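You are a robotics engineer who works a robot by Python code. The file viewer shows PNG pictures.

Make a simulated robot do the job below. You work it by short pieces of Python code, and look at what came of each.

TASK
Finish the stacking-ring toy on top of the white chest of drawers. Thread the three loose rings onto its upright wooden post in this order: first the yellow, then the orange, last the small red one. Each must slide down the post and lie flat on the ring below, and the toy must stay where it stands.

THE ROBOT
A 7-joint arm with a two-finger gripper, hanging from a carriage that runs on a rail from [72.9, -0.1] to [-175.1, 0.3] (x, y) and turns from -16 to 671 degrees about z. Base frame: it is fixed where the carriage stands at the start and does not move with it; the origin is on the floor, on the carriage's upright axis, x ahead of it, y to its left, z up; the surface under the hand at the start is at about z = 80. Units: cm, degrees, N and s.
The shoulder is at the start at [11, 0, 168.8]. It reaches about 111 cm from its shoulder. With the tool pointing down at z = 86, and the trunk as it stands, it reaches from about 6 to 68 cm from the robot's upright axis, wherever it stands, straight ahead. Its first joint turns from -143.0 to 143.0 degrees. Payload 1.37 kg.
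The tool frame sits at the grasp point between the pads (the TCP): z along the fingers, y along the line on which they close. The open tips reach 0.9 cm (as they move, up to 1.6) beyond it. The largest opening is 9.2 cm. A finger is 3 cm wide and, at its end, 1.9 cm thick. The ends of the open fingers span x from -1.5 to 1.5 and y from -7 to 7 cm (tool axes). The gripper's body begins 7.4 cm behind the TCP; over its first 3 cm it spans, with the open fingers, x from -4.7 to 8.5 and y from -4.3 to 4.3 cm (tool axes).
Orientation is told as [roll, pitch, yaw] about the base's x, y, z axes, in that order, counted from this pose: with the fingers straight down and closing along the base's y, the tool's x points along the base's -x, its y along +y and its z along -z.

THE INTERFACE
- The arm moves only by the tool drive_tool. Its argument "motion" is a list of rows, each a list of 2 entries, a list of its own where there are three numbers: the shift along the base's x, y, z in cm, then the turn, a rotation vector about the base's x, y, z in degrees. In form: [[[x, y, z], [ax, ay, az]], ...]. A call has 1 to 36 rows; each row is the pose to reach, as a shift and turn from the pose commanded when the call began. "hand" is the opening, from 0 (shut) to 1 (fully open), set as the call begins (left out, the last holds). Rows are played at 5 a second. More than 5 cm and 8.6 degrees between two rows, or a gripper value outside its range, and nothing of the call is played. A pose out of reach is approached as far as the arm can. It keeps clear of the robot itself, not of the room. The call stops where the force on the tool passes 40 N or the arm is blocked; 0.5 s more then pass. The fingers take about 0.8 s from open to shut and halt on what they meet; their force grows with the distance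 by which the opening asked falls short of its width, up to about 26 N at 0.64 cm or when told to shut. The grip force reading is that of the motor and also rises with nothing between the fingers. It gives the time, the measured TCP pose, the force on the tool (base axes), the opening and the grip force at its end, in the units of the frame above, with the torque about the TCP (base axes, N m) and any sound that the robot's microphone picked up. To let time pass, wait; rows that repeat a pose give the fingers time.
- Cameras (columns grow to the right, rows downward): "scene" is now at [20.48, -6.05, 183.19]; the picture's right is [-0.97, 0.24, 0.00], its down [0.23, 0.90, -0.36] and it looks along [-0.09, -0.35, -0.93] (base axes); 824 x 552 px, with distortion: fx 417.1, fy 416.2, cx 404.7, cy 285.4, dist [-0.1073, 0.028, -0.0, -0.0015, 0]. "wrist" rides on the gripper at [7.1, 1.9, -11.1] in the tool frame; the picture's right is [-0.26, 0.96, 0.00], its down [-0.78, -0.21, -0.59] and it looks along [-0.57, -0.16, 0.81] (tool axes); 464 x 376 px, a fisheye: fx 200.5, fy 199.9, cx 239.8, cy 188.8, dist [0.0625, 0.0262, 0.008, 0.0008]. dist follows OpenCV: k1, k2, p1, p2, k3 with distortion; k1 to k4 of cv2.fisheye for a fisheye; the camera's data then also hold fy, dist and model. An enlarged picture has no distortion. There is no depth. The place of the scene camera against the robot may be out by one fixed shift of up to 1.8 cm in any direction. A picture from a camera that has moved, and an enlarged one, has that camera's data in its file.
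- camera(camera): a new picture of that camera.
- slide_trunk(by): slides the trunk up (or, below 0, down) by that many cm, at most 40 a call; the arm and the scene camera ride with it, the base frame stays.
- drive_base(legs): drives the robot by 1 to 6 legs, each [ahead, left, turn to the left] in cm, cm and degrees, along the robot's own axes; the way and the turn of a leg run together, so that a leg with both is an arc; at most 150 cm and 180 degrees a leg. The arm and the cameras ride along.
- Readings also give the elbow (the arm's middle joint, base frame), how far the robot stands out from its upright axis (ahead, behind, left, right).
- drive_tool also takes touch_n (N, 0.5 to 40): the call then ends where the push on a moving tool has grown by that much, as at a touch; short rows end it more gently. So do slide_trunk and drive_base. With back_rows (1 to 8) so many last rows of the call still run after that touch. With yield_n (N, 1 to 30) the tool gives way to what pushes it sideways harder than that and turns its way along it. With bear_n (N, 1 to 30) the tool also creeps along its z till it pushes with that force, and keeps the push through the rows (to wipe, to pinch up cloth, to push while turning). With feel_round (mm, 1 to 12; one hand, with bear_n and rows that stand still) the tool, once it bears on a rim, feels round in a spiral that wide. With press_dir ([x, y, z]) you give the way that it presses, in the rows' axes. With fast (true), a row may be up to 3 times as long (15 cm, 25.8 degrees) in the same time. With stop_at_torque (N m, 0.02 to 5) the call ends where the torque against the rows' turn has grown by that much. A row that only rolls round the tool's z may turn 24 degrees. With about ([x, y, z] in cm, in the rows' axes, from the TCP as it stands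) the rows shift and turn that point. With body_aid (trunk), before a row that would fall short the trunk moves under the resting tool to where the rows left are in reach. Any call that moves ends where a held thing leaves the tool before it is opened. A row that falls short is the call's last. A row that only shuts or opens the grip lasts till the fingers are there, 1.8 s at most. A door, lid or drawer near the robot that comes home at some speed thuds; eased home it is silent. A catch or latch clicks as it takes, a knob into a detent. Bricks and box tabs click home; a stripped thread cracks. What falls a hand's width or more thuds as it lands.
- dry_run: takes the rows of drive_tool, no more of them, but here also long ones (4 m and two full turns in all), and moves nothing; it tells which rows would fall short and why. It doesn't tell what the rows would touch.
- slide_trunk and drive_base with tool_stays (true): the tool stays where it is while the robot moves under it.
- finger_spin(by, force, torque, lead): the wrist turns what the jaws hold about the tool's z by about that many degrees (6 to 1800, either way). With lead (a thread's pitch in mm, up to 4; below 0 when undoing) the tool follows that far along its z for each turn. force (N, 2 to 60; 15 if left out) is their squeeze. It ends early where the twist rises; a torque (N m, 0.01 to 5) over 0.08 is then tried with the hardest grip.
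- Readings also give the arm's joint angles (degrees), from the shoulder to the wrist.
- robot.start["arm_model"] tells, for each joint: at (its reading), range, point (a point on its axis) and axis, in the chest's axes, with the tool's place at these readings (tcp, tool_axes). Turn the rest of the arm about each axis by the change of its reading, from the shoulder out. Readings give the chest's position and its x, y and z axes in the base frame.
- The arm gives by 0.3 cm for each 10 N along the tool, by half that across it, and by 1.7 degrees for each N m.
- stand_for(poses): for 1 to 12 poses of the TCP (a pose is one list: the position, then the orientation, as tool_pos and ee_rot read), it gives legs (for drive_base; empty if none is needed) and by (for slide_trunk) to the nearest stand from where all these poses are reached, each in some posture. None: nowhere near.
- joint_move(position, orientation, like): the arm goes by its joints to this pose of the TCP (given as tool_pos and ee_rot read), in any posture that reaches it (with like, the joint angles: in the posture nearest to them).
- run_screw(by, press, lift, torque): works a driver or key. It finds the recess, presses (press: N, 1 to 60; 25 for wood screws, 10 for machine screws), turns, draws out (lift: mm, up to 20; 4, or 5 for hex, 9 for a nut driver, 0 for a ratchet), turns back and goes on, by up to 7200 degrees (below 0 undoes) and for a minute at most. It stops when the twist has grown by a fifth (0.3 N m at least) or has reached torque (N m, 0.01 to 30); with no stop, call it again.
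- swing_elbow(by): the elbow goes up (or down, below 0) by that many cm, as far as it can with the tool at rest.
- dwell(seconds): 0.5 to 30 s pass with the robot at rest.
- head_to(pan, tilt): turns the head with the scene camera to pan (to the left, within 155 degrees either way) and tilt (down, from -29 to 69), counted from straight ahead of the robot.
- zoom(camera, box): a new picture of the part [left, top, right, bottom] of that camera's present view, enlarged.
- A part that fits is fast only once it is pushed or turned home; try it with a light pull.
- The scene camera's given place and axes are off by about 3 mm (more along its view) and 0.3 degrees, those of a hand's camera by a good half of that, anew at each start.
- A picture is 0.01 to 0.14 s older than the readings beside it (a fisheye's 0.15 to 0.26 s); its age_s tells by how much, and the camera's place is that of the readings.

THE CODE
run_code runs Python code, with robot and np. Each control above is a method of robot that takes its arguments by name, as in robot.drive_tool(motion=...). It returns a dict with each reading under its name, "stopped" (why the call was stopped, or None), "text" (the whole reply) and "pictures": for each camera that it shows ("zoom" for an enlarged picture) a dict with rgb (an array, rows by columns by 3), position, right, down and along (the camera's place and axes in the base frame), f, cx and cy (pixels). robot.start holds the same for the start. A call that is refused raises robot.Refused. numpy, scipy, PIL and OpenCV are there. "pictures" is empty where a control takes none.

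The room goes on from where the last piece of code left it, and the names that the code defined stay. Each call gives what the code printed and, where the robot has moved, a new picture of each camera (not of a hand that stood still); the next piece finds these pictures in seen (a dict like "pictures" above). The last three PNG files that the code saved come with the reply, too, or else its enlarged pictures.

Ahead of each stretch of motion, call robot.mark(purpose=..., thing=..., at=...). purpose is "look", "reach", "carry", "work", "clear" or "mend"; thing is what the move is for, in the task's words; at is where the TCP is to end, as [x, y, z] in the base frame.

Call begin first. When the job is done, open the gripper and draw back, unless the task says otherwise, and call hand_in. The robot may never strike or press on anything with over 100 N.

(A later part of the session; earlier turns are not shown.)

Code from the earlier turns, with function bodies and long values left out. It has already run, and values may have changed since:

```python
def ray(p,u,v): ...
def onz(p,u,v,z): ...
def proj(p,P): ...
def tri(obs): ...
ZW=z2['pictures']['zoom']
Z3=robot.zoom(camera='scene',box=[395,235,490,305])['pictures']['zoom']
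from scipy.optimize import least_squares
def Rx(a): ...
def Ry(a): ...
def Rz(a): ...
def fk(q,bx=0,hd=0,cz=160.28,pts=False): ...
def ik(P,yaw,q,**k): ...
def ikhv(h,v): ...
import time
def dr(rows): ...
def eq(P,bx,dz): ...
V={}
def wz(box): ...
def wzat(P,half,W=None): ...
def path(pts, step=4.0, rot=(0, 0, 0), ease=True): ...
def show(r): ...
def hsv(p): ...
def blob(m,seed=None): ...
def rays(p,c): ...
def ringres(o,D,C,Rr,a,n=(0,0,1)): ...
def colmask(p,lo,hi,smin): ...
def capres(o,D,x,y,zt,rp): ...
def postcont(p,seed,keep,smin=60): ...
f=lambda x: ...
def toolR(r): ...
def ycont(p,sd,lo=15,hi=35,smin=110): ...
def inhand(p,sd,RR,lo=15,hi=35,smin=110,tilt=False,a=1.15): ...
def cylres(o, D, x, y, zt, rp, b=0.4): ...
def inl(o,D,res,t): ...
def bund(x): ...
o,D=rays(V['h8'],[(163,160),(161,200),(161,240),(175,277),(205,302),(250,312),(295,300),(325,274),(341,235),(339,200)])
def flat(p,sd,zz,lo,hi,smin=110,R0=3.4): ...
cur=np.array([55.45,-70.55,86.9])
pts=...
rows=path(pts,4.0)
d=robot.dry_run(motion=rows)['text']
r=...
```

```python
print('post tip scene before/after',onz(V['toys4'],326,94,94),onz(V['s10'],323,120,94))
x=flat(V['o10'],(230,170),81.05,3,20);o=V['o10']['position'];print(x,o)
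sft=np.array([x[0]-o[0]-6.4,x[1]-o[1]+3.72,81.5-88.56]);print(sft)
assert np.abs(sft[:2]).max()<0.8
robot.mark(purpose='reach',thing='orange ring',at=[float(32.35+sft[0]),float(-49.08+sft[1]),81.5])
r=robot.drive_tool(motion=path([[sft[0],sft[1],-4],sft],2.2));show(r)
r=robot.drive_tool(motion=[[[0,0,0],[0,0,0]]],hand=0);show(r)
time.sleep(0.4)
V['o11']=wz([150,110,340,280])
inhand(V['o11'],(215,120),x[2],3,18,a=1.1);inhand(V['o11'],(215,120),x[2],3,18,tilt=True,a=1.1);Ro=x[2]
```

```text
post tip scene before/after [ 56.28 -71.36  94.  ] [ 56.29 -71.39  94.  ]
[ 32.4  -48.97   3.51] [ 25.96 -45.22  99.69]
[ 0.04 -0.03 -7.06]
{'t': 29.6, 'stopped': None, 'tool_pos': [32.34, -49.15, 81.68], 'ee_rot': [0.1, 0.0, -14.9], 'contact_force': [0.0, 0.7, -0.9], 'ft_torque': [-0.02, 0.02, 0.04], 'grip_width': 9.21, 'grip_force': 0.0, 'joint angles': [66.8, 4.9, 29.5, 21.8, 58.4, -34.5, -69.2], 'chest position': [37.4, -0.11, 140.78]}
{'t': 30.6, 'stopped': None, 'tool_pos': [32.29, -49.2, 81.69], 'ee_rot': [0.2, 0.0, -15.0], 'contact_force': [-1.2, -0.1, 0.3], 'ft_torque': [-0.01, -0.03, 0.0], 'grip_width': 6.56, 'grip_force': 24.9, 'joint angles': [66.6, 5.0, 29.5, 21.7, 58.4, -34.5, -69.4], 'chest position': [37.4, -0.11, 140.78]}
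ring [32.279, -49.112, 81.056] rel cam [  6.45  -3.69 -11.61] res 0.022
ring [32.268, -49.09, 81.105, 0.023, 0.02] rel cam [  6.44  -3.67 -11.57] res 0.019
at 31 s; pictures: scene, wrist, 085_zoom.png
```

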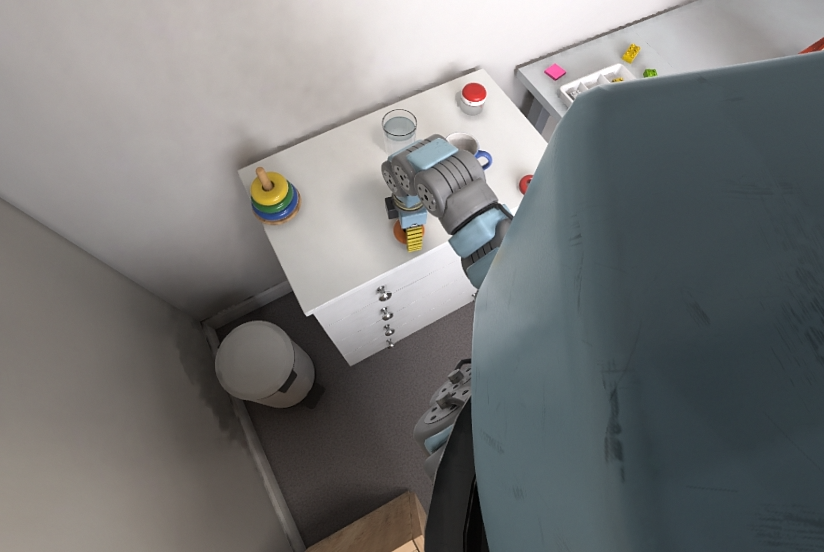

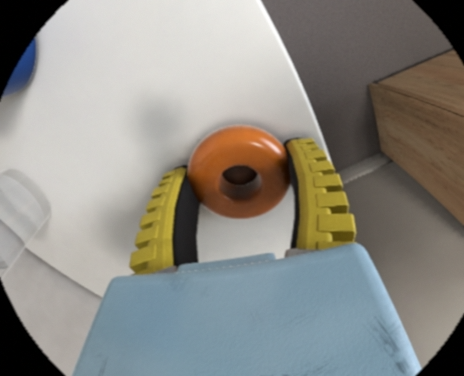

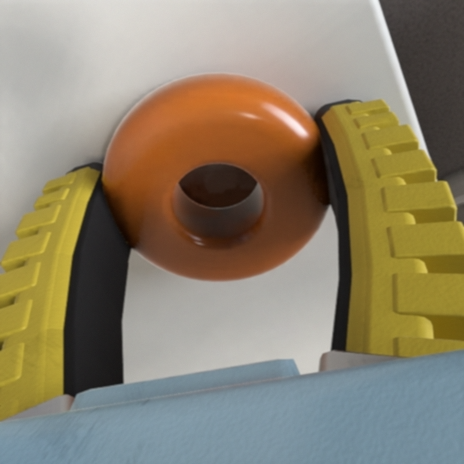

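```python
cur=np.array([32.32,-49.17,81.6])
robot.mark(purpose='carry',thing='orange ring',at=[55.4,-70.5,89.4])
pts=np.array([(32.4,-49.2,85),(34,-50.8,89.5),(40,-56.4,93.8),(47,-63,96.8),(53,-68.3,97.3),(55.1,-70.2,96.7),(55.4,-70.5,95.6)])-cur
rows=path(pts,3.6);d=robot.dry_run(motion=rows)['text'];print(d);assert d.startswith('every')
r=robot.drive_tool(motion=rows);show(r)
time.sleep(0.4)
V['o12']=wz([150,110,340,280]);V['h12']=wz([205,148,275,218])
inhand(V['o12'],(215,120),3.45,3,18,a=1.1);inhand(V['o12'],(215,120),3.45,3,18,tilt=True,a=1.1)
```

```text
every row is in reach
{'t': 33.9, 'stopped': None, 'tool_pos': [55.26, -70.37, 95.68], 'ee_rot': [0.1, -0.1, -14.9], 'contact_force': [0.3, -0.2, -0.5], 'ft_torque': [0.0, -0.02, -0.03], 'grip_width': 6.56, 'grip_force': 25.2, 'joint angles': [37.9, 25.1, 21.1, 4.0, 9.9, -31.7, -78.2], 'chest position': [37.4, -0.11, 140.77]}
ring [55.017, -70.187, 95.437] rel cam [  6.22  -3.57 -11.26] res 0.038
ring [55.138, -70.214, 95.187, -0.06, 0.02] rel cam [  6.34  -3.59 -11.51] res 0.025
at 34 s; pictures: scene, wrist, 089_zoom.png, 090_zoom.png
```

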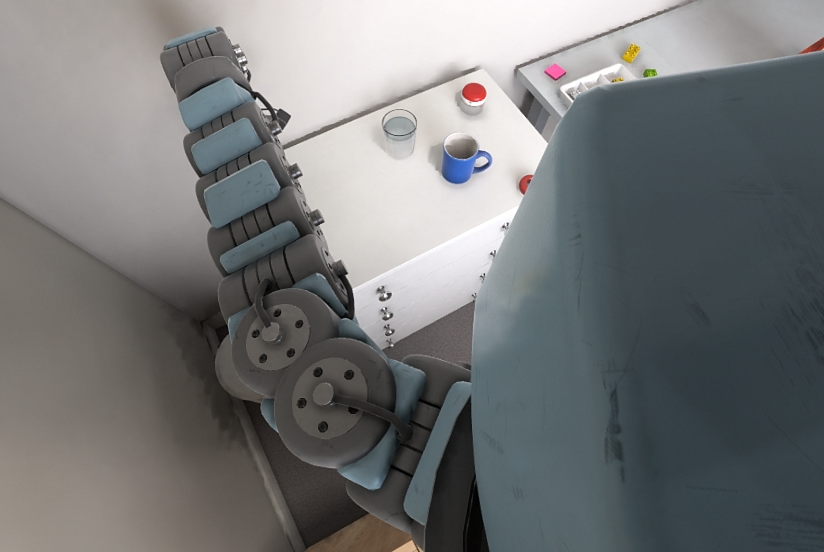

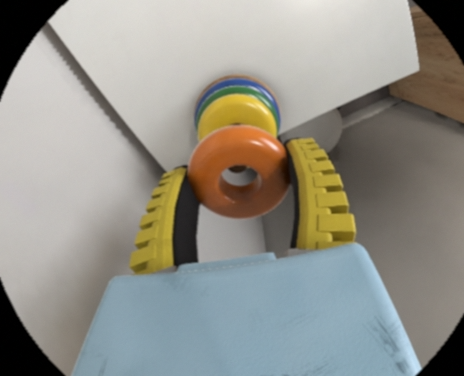

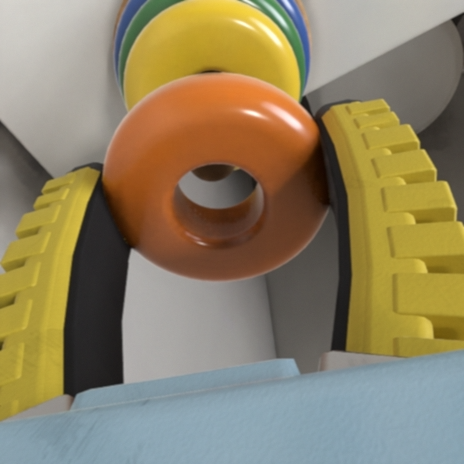

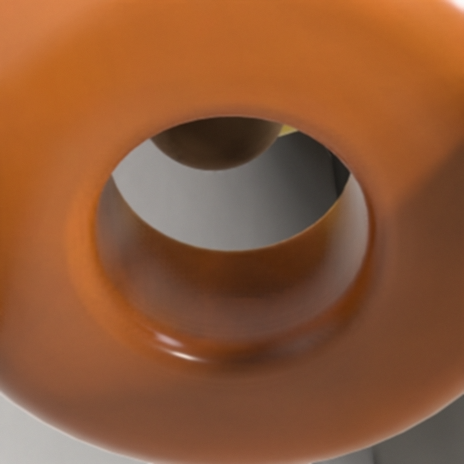

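```python
o,D=rays(V['h12'],[(152,139),(165,153),(185,165),(212,171),(240,166),(263,152),(278,135),(282,125)])
q=least_squares(lambda x:cylres(o,D,x[0],x[1],93.4,0.91,0.6),[55.3,-70.4],diff_step=1e-4);print('post',q.x,q.x-o[:2],q.fun.std().round(3),o)
dxy=q.x-o[:2]-np.array([6.32,-3.61]);print(dxy);assert np.abs(dxy).max()<0.45
zs=[0.25,0.6,1.0,1.4,1.8]+list(np.arange(2.3,5.4,0.5))+[5.6,5.85,6.05,6.25,6.45,6.65,6.85]
r=robot.drive_tool(motion=[[[float(dxy[0])*min(1,zz/0.4),float(dxy[1])*min(1,zz/0.4),-float(zz)],[0,0,0]] for zz in zs],touch_n=2.5);show(r)
time.sleep(0.4)
V['o13']=wz([130,70,360,300])
```

```text
post [ 55.28 -70.57] [ 6.48 -3.95] 0.007 [ 48.8  -66.62 106.7 ]
[ 0.16 -0.34]
{'t': 38.0, 'stopped': "stopped in row 18: the force on the tool changed by as much as was asked; the commanded pose now lies on the row's line, as far along as the tool got", 'tool_pos': [55.52, -70.77, 89.42], 'ee_rot': [0.1, 0.0, -14.9], 'contact_force': [0.0, 0.2, 0.3], 'ft_torque': [-0.01, -0.01, 0.03], 'grip_width': 6.56, 'grip_force': 24.9, 'joint angles': [47.8, 25.2, 14.0, 1.4, 6.7, -27.7, -75.8], 'chest position': [37.4, -0.11, 140.76]}
at 38 s; pictures: scene, wrist, 093_zoom.png
```

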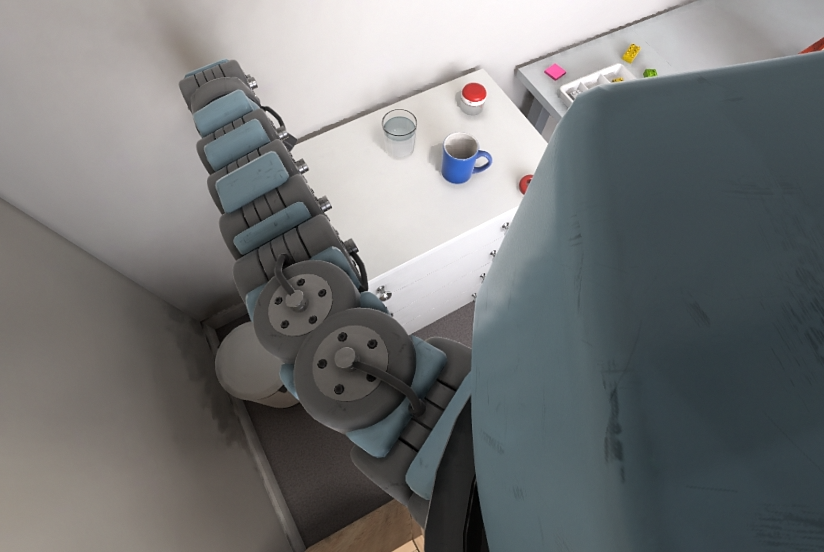

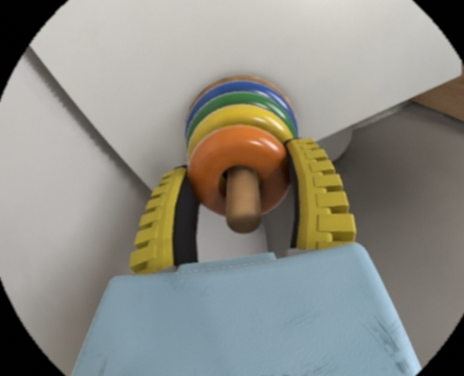

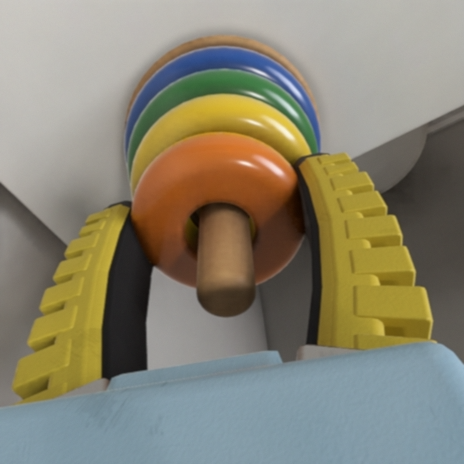

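```python
print('red wrist',flat(ZW,(320,148),81.05,170,10,R0=2.8),'scene',flat(Z3,(350,200),82.2,170,10,R0=2.8)+[-0.8,1.01,0],'handle',onz(V['gl1'],272,55,86))
print(fk(r['joint angles'],37.4,-14.88,140.76)[0],seen['wrist']['position'])
cur=np.array([55.5,-70.75,89.5])
pts=np.array([(55.5,-70.75,93.3),(54.8,-70.4,95.5),(52.5,-69.3,96.6),(40,-63.8,97),(28,-58.2,97),(14,-51.4,96.2),(6,-47.5,94.2),(2.3,-45.8,91.3),(1.3,-45.35,88.5)])-cur
rows=path(pts,4.6);d=robot.dry_run(motion=rows+[[(pts[-1]+[0,0,-7.2]).tolist(),[0,0,0]]])['text'];print(d);assert d.startswith('every')
robot.mark(purpose='clear',thing='orange ring',at=[55.5,-70.75,89.5])
r=robot.drive_tool(motion=[[[0,0,0.05],[0,0,0]],[[0,0,0.1],[0,0,0]]],hand=0.9);show(r)
if r['grip_width']>7.8:
    robot.mark(purpose='reach',thing='small red ring',at=[1.3,-45.35,81.6])
    r=robot.drive_tool(motion=rows);show(r)
    time.sleep(0.4)
    V['r14']=wz([180,75,300,195]);V['s14']=robot.zoom(camera='scene',box=[230,155,315,230])['pictures']['zoom']
```

```text
red wrist [  1.17 -45.5    2.66] scene [  1.27 -45.69   2.8 ] handle [  8.21 -53.48  86.  ]
[ 55.41 -70.66  89.04] [ 49.02 -67.02 100.32]
every row is in reach
{'t': 38.9, 'stopped': None, 'tool_pos': [55.56, -70.84, 89.33], 'ee_rot': [0.1, 0.0, -14.9], 'contact_force': [0.2, 0.1, 0.7], 'ft_torque': [0.01, -0.02, 0.04], 'grip_width': 8.26, 'grip_force': 1.0, 'joint angles': [47.6, 25.2, 14.1, 1.5, 6.8, -27.8, -75.9], 'chest position': [37.4, -0.11, 140.76]}
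{'t': 43.5, 'stopped': None, 'tool_pos': [1.38, -45.5, 88.33], 'ee_rot': [0.3, -0.3, -14.9], 'contact_force': [-0.2, 0.0, -0.3], 'ft_torque': [0.0, 0.01, -0.01], 'grip_width': 8.26, 'grip_force': 1.3, 'joint angles': [84.7, 18.2, 26.1, 8.0, 27.4, -32.6, -127.3], 'chest position': [37.38, 0.06, 140.9]}
at 44 s; pictures: scene, wrist, 098_zoom.png, 099_zoom.png
```

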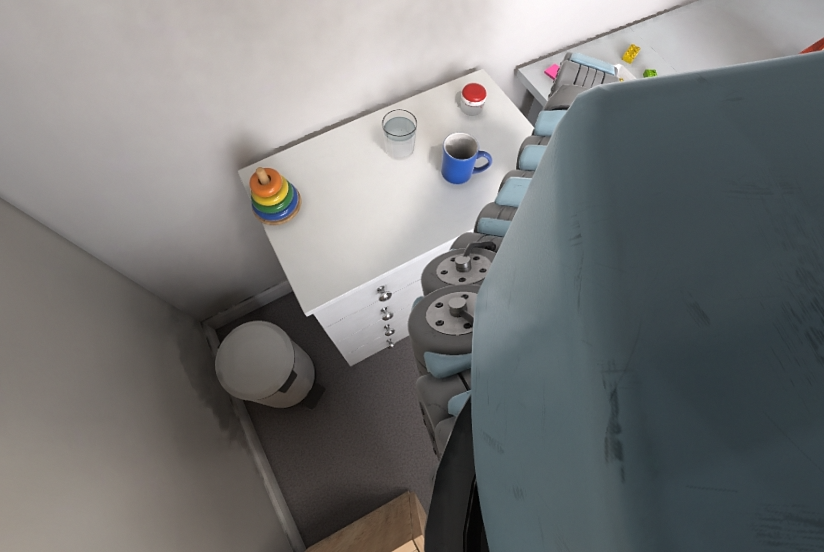

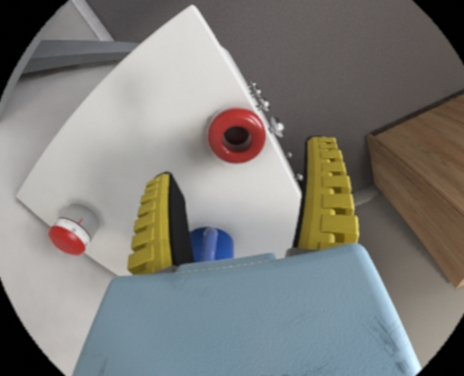

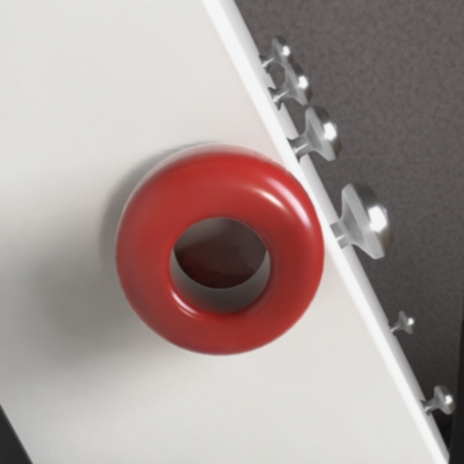

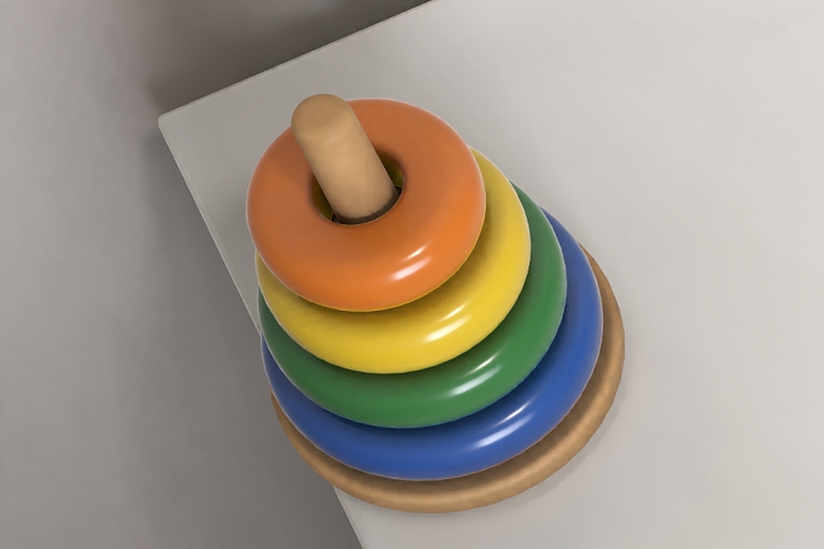

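```python
x=flat(V['r14'],(220,180),81.05,170,10,R0=2.8);o=V['r14']['position'];print(x,o,fk(r['joint angles'],37.4,-14.88,140.78)[0])
sft=np.array([x[0]-o[0]-6.4,x[1]-o[1]+3.72,81.6-0.5*(o[2]-11.13+88.35)]);print(sft)
assert np.abs(sft[:2]).max()<1.0
robot.mark(purpose='reach',thing='small red ring',at=[float(1.35+sft[0]),float(-45.45+sft[1]),81.6])
r=robot.drive_tool(motion=path([[sft[0],sft[1],-3.5],sft],2.2));show(r)
time.sleep(0.3)
V['r15']=wz([150,110,340,280]);c=inhand(V['r15'],(215,130),2.8,170,10,a=1.1);e=c-V['r15']['position']-[6.4,-3.72,-11.6]
if np.abs(e[:2]).max()<0.35 and abs(e[2])<0.45:
    r=robot.drive_tool(motion=[[[0,0,0],[0,0,0]]],hand=0);show(r)
    time.sleep(0.4)
    V['r16']=wz([150,110,340,280])
    inhand(V['r16'],(215,130),2.8,170,10,a=1.1);inhand(V['r16'],(215,130),2.8,170,10,tilt=True,a=1.1)
```

```text
[  0.86 -45.49   2.8 ] [ -5.27 -41.67  99.48] [  1.22 -45.33  88.26]
[-0.27 -0.1  -6.75]
{'t': 44.8, 'stopped': None, 'tool_pos': [1.12, -45.61, 81.7], 'ee_rot': [0.2, -0.2, -14.9], 'contact_force': [-0.4, -0.6, 0.0], 'ft_torque': [-0.02, -0.01, 0.02], 'grip_width': 8.26, 'grip_force': 0.6, 'joint angles': [91.3, 19.9, 20.1, 4.1, 19.2, -27.6, -130.0], 'chest position': [37.38, 0.06, 140.9]}
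ring [1.19, -45.612, 81.106] rel cam [  6.52  -3.78 -11.62] res 0.028
{'t': 46.0, 'stopped': None, 'tool_pos': [1.1, -45.56, 81.71], 'ee_rot': [0.2, -0.2, -14.9], 'contact_force': [0.3, -0.6, 0.0], 'ft_torque': [-0.02, 0.03, -0.01], 'grip_width': 5.17, 'grip_force': 25.9, 'joint angles': [91.3, 19.8, 20.2, 4.2, 19.4, -27.6, -130.0], 'chest position': [37.38, 0.07, 140.9]}
ring [1.191, -45.431, 81.176] rel cam [  6.54  -3.65 -11.56] res 0.053
ring [1.019, -45.273, 81.575, 0.126, 0.023] rel cam [  6.37  -3.49 -11.16] res 0.032
at 46 s; pictures: scene, wrist, 102_zoom.png, 104_zoom.png
```

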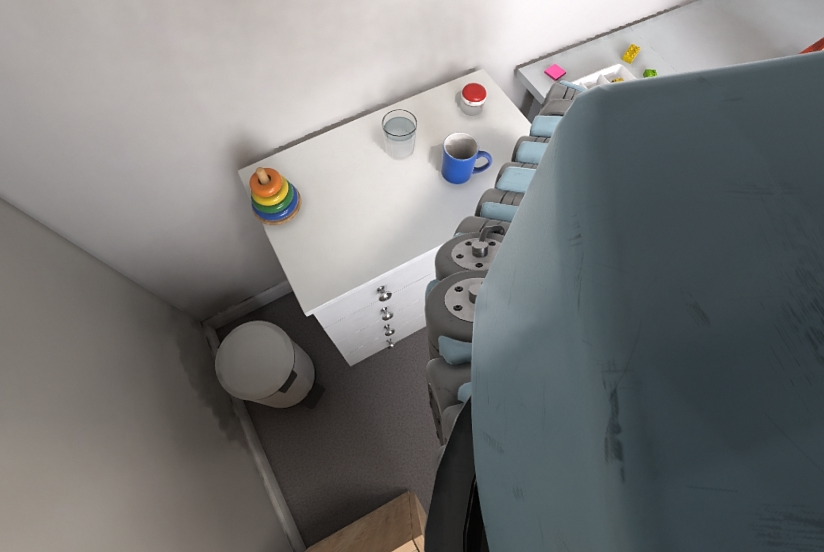

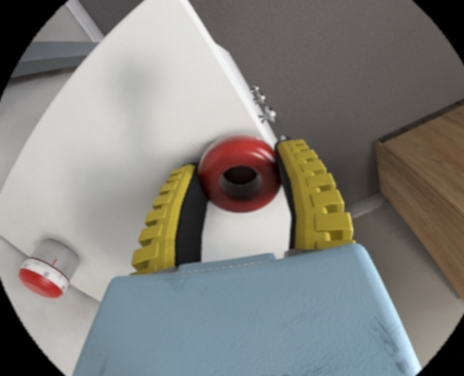

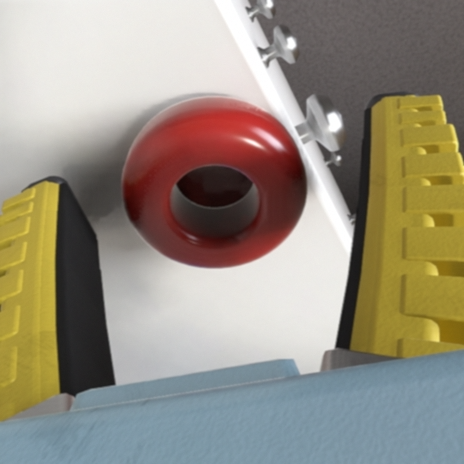

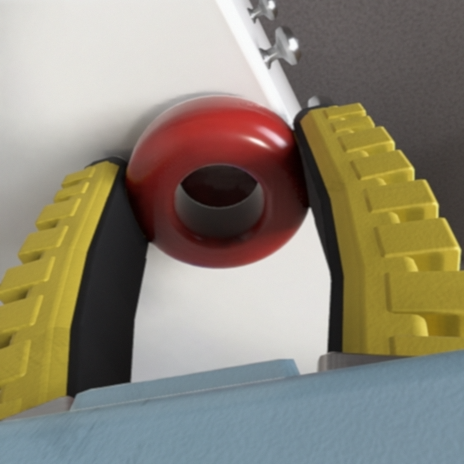

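```python
cur=np.array([1.1,-45.57,81.65])
robot.mark(purpose='carry',thing='small red ring',at=[55.45,-70.65,91.5])
pts=np.array([(1.15,-45.57,87.5),(2.2,-45.9,91.3),(6,-47.5,94.4),(14,-51.4,96.4),(28,-58.2,97.3),(40,-63.8,97.4),(52.5,-69.3,97.2),(55.0,-70.45,96.7),(55.45,-70.65,95.5)])-cur
rows=path(pts,4.0);d=robot.dry_run(motion=rows)['text'];print(d);assert d.startswith('every')
r=robot.drive_tool(motion=rows);show(r)
time.sleep(0.4)
V['r17']=wz([150,110,340,280]);V['h17']=wz([205,148,275,218])
```

```text
every row is in reach
{'t': 51.3, 'stopped': None, 'tool_pos': [55.33, -70.69, 95.55], 'ee_rot': [-0.1, 0.0, -14.8], 'contact_force': [-0.9, -0.2, 0.4], 'ft_torque': [0.03, -0.01, -0.02], 'grip_width': 5.17, 'grip_force': 26.4, 'joint angles': [37.5, 25.9, 21.2, 2.9, 8.2, -30.7, -78.9], 'chest position': [37.47, -0.02, 140.91]}
at 51 s; pictures: scene, wrist, 108_zoom.png, 109_zoom.png
```

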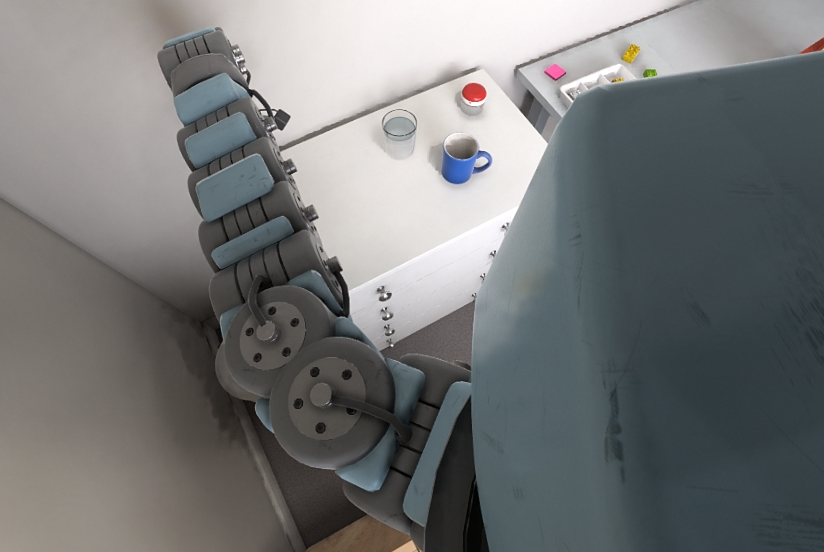

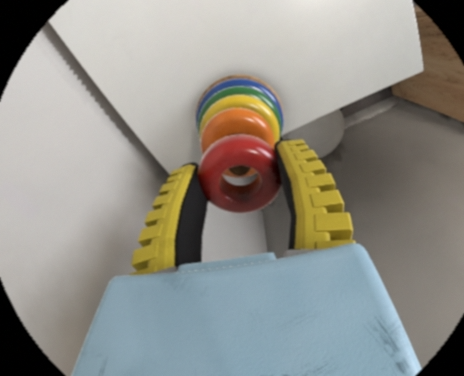

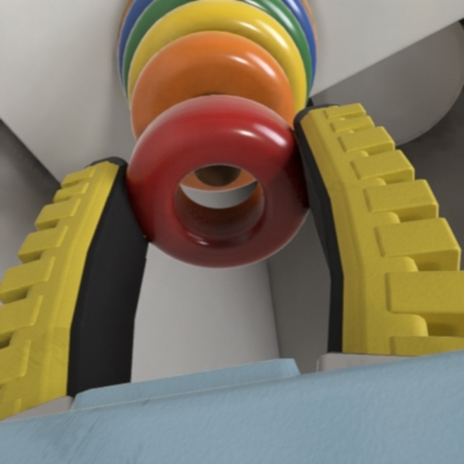

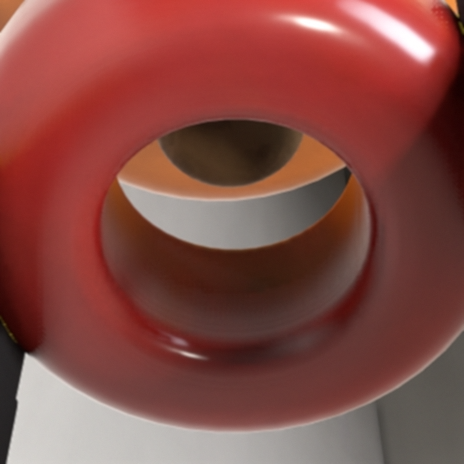

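```python
o,D=rays(V['h17'],[(160,141),(172,161),(198,179),(231,186),(262,179),(287,162),(300,143),(303,133)])
q=least_squares(lambda x:cylres(o,D,x[0],x[1],93.4,0.91,0.6),[55.3,-70.4],diff_step=1e-4);print('post',q.x,q.x-o[:2],q.fun.std().round(3),o)
dxy=(q.x-o[:2]-np.array([6.42,-3.65]))*0.7;print(dxy);assert np.abs(dxy).max()<0.45
zs=[0.25,0.6,1.0,1.4,1.8,2.3,2.8,3.2,3.5,3.75,3.95,4.15,4.35,4.55,4.75]
r=robot.drive_tool(motion=[[[float(dxy[0])*min(1,zz/0.4),float(dxy[1])*min(1,zz/0.4),-float(zz)],[0,0,0]] for zz in zs],touch_n=2.5);show(r)
time.sleep(0.4)
V['r18']=wz([150,65,330,245])
```

```text
post [ 55.48 -70.81] [ 6.61 -3.87] 0.004 [ 48.87 -66.94 106.51]
[ 0.14 -0.15]
{'t': 54.4, 'stopped': "stopped in row 13: the force on the tool changed by as much as was asked; the commanded pose now lies on the row's line, as far along as the tool got", 'tool_pos': [55.71, -70.91, 91.55], 'ee_rot': [-0.1, 0.0, -14.8], 'contact_force': [0.4, -0.8, -0.1], 'ft_torque': [0.0, -0.03, 0.02], 'grip_width': 5.09, 'grip_force': 25.3, 'joint angles': [43.2, 25.7, 17.1, 1.6, 7.3, -28.6, -77.3], 'chest position': [37.47, -0.02, 140.9]}
at 54 s; pictures: scene, wrist, 112_zoom.png
```

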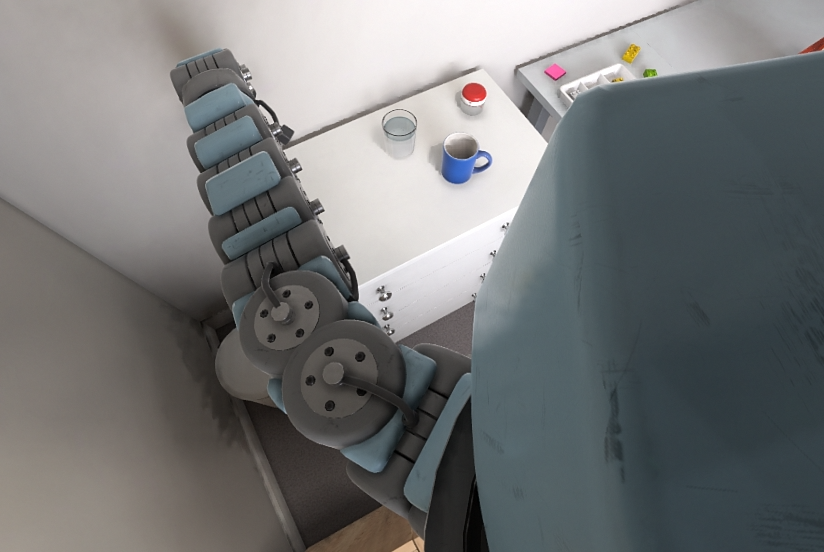

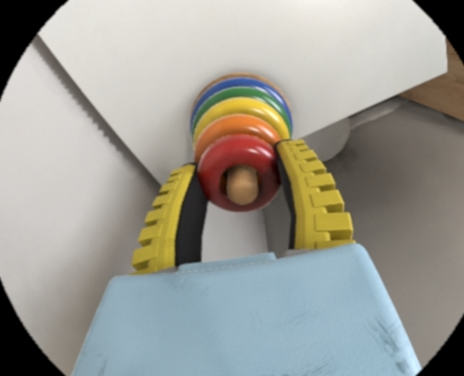

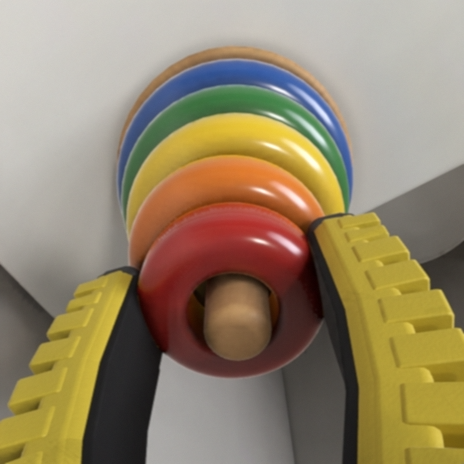

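```python
cur=np.array([55.6,-70.8,91.6])
pts=np.array([(55.6,-70.8,95.2),(54.6,-70.3,97.5),(50,-67.8,99.7),(44,-64.7,101)])-cur
rows=path(pts,3.5);d=robot.dry_run(motion=rows)['text'];print(d);assert d.startswith('every')
robot.mark(purpose='clear',thing='small red ring',at=[44,-64.7,101])
r=robot.drive_tool(motion=[[[0,0,0.05],[0,0,0]],[[0,0,0.1],[0,0,0]]],hand=1);show(r)
if r['grip_width']>7.5:
    r=robot.drive_tool(motion=rows);show(r)
    time.sleep(0.5)
    Wf=robot.camera(camera='wrist')['pictures']['wrist']
    V['f']=wzat([55.4,-70.5,86.5],62,Wf)
```

```text
every row is in reach
{'t': 55.4, 'stopped': None, 'tool_pos': [55.6, -70.7, 91.56], 'ee_rot': [-0.1, -0.1, -14.8], 'contact_force': [-1.0, 0.4, -1.2], 'ft_torque': [-0.02, 0.01, -0.04], 'grip_width': 9.23, 'grip_force': 0.0, 'joint angles': [42.4, 25.6, 17.6, 1.7, 7.6, -28.6, -77.5], 'chest position': [37.47, -0.01, 140.91]}
{'t': 57.8, 'stopped': None, 'tool_pos': [44.16, -64.59, 100.99], 'ee_rot': [-0.1, 0.1, -14.8], 'contact_force': [0.4, -1.1, 0.8], 'ft_torque': [0.02, 0.04, 0.02], 'grip_width': 9.23, 'grip_force': 0.1, 'joint angles': [30.6, 18.7, 36.1, 10.5, 35.8, -38.4, -82.3], 'chest position': [37.49, -0.02, 140.87]}
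at 58 s; pictures: scene, wrist, 118_zoom.png
```

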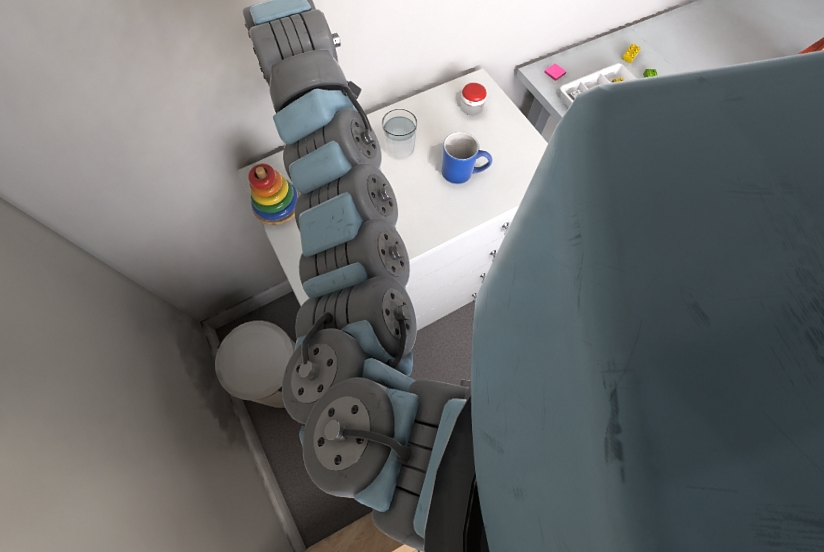

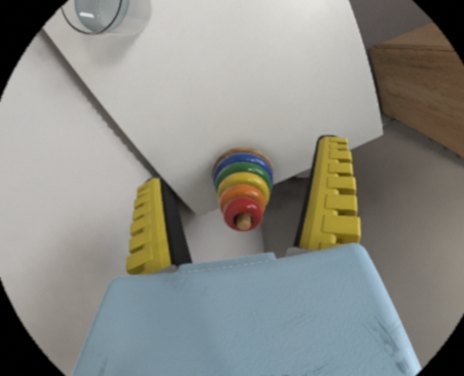

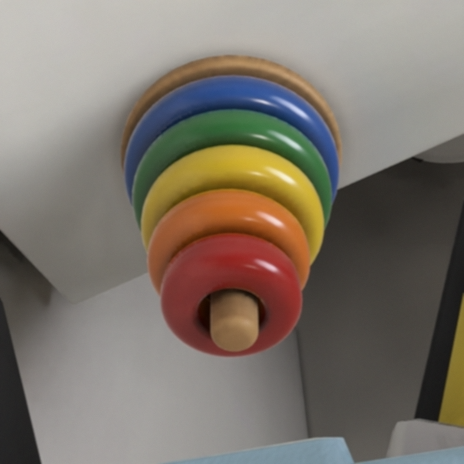

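```python
V['sf']=robot.zoom(camera='scene',box=[230,155,315,230])['pictures']['zoom']
print('post tip expected at',proj(V['sf'],onz(V['toys4'],326,94,94)))
```

```text
post tip expected at [[322.86 119.62]]
at 58 s; pictures: 120_zoom.png
```

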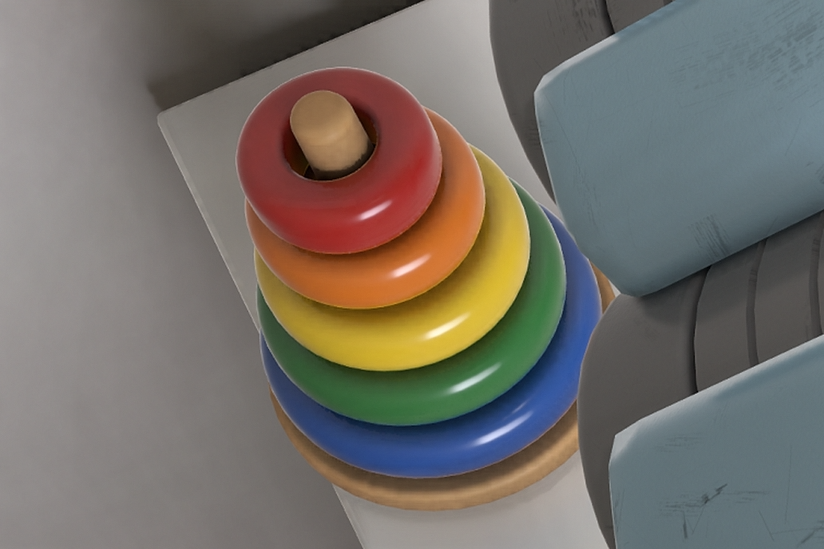

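Request:
hand_in()

```text
Handed in.
```

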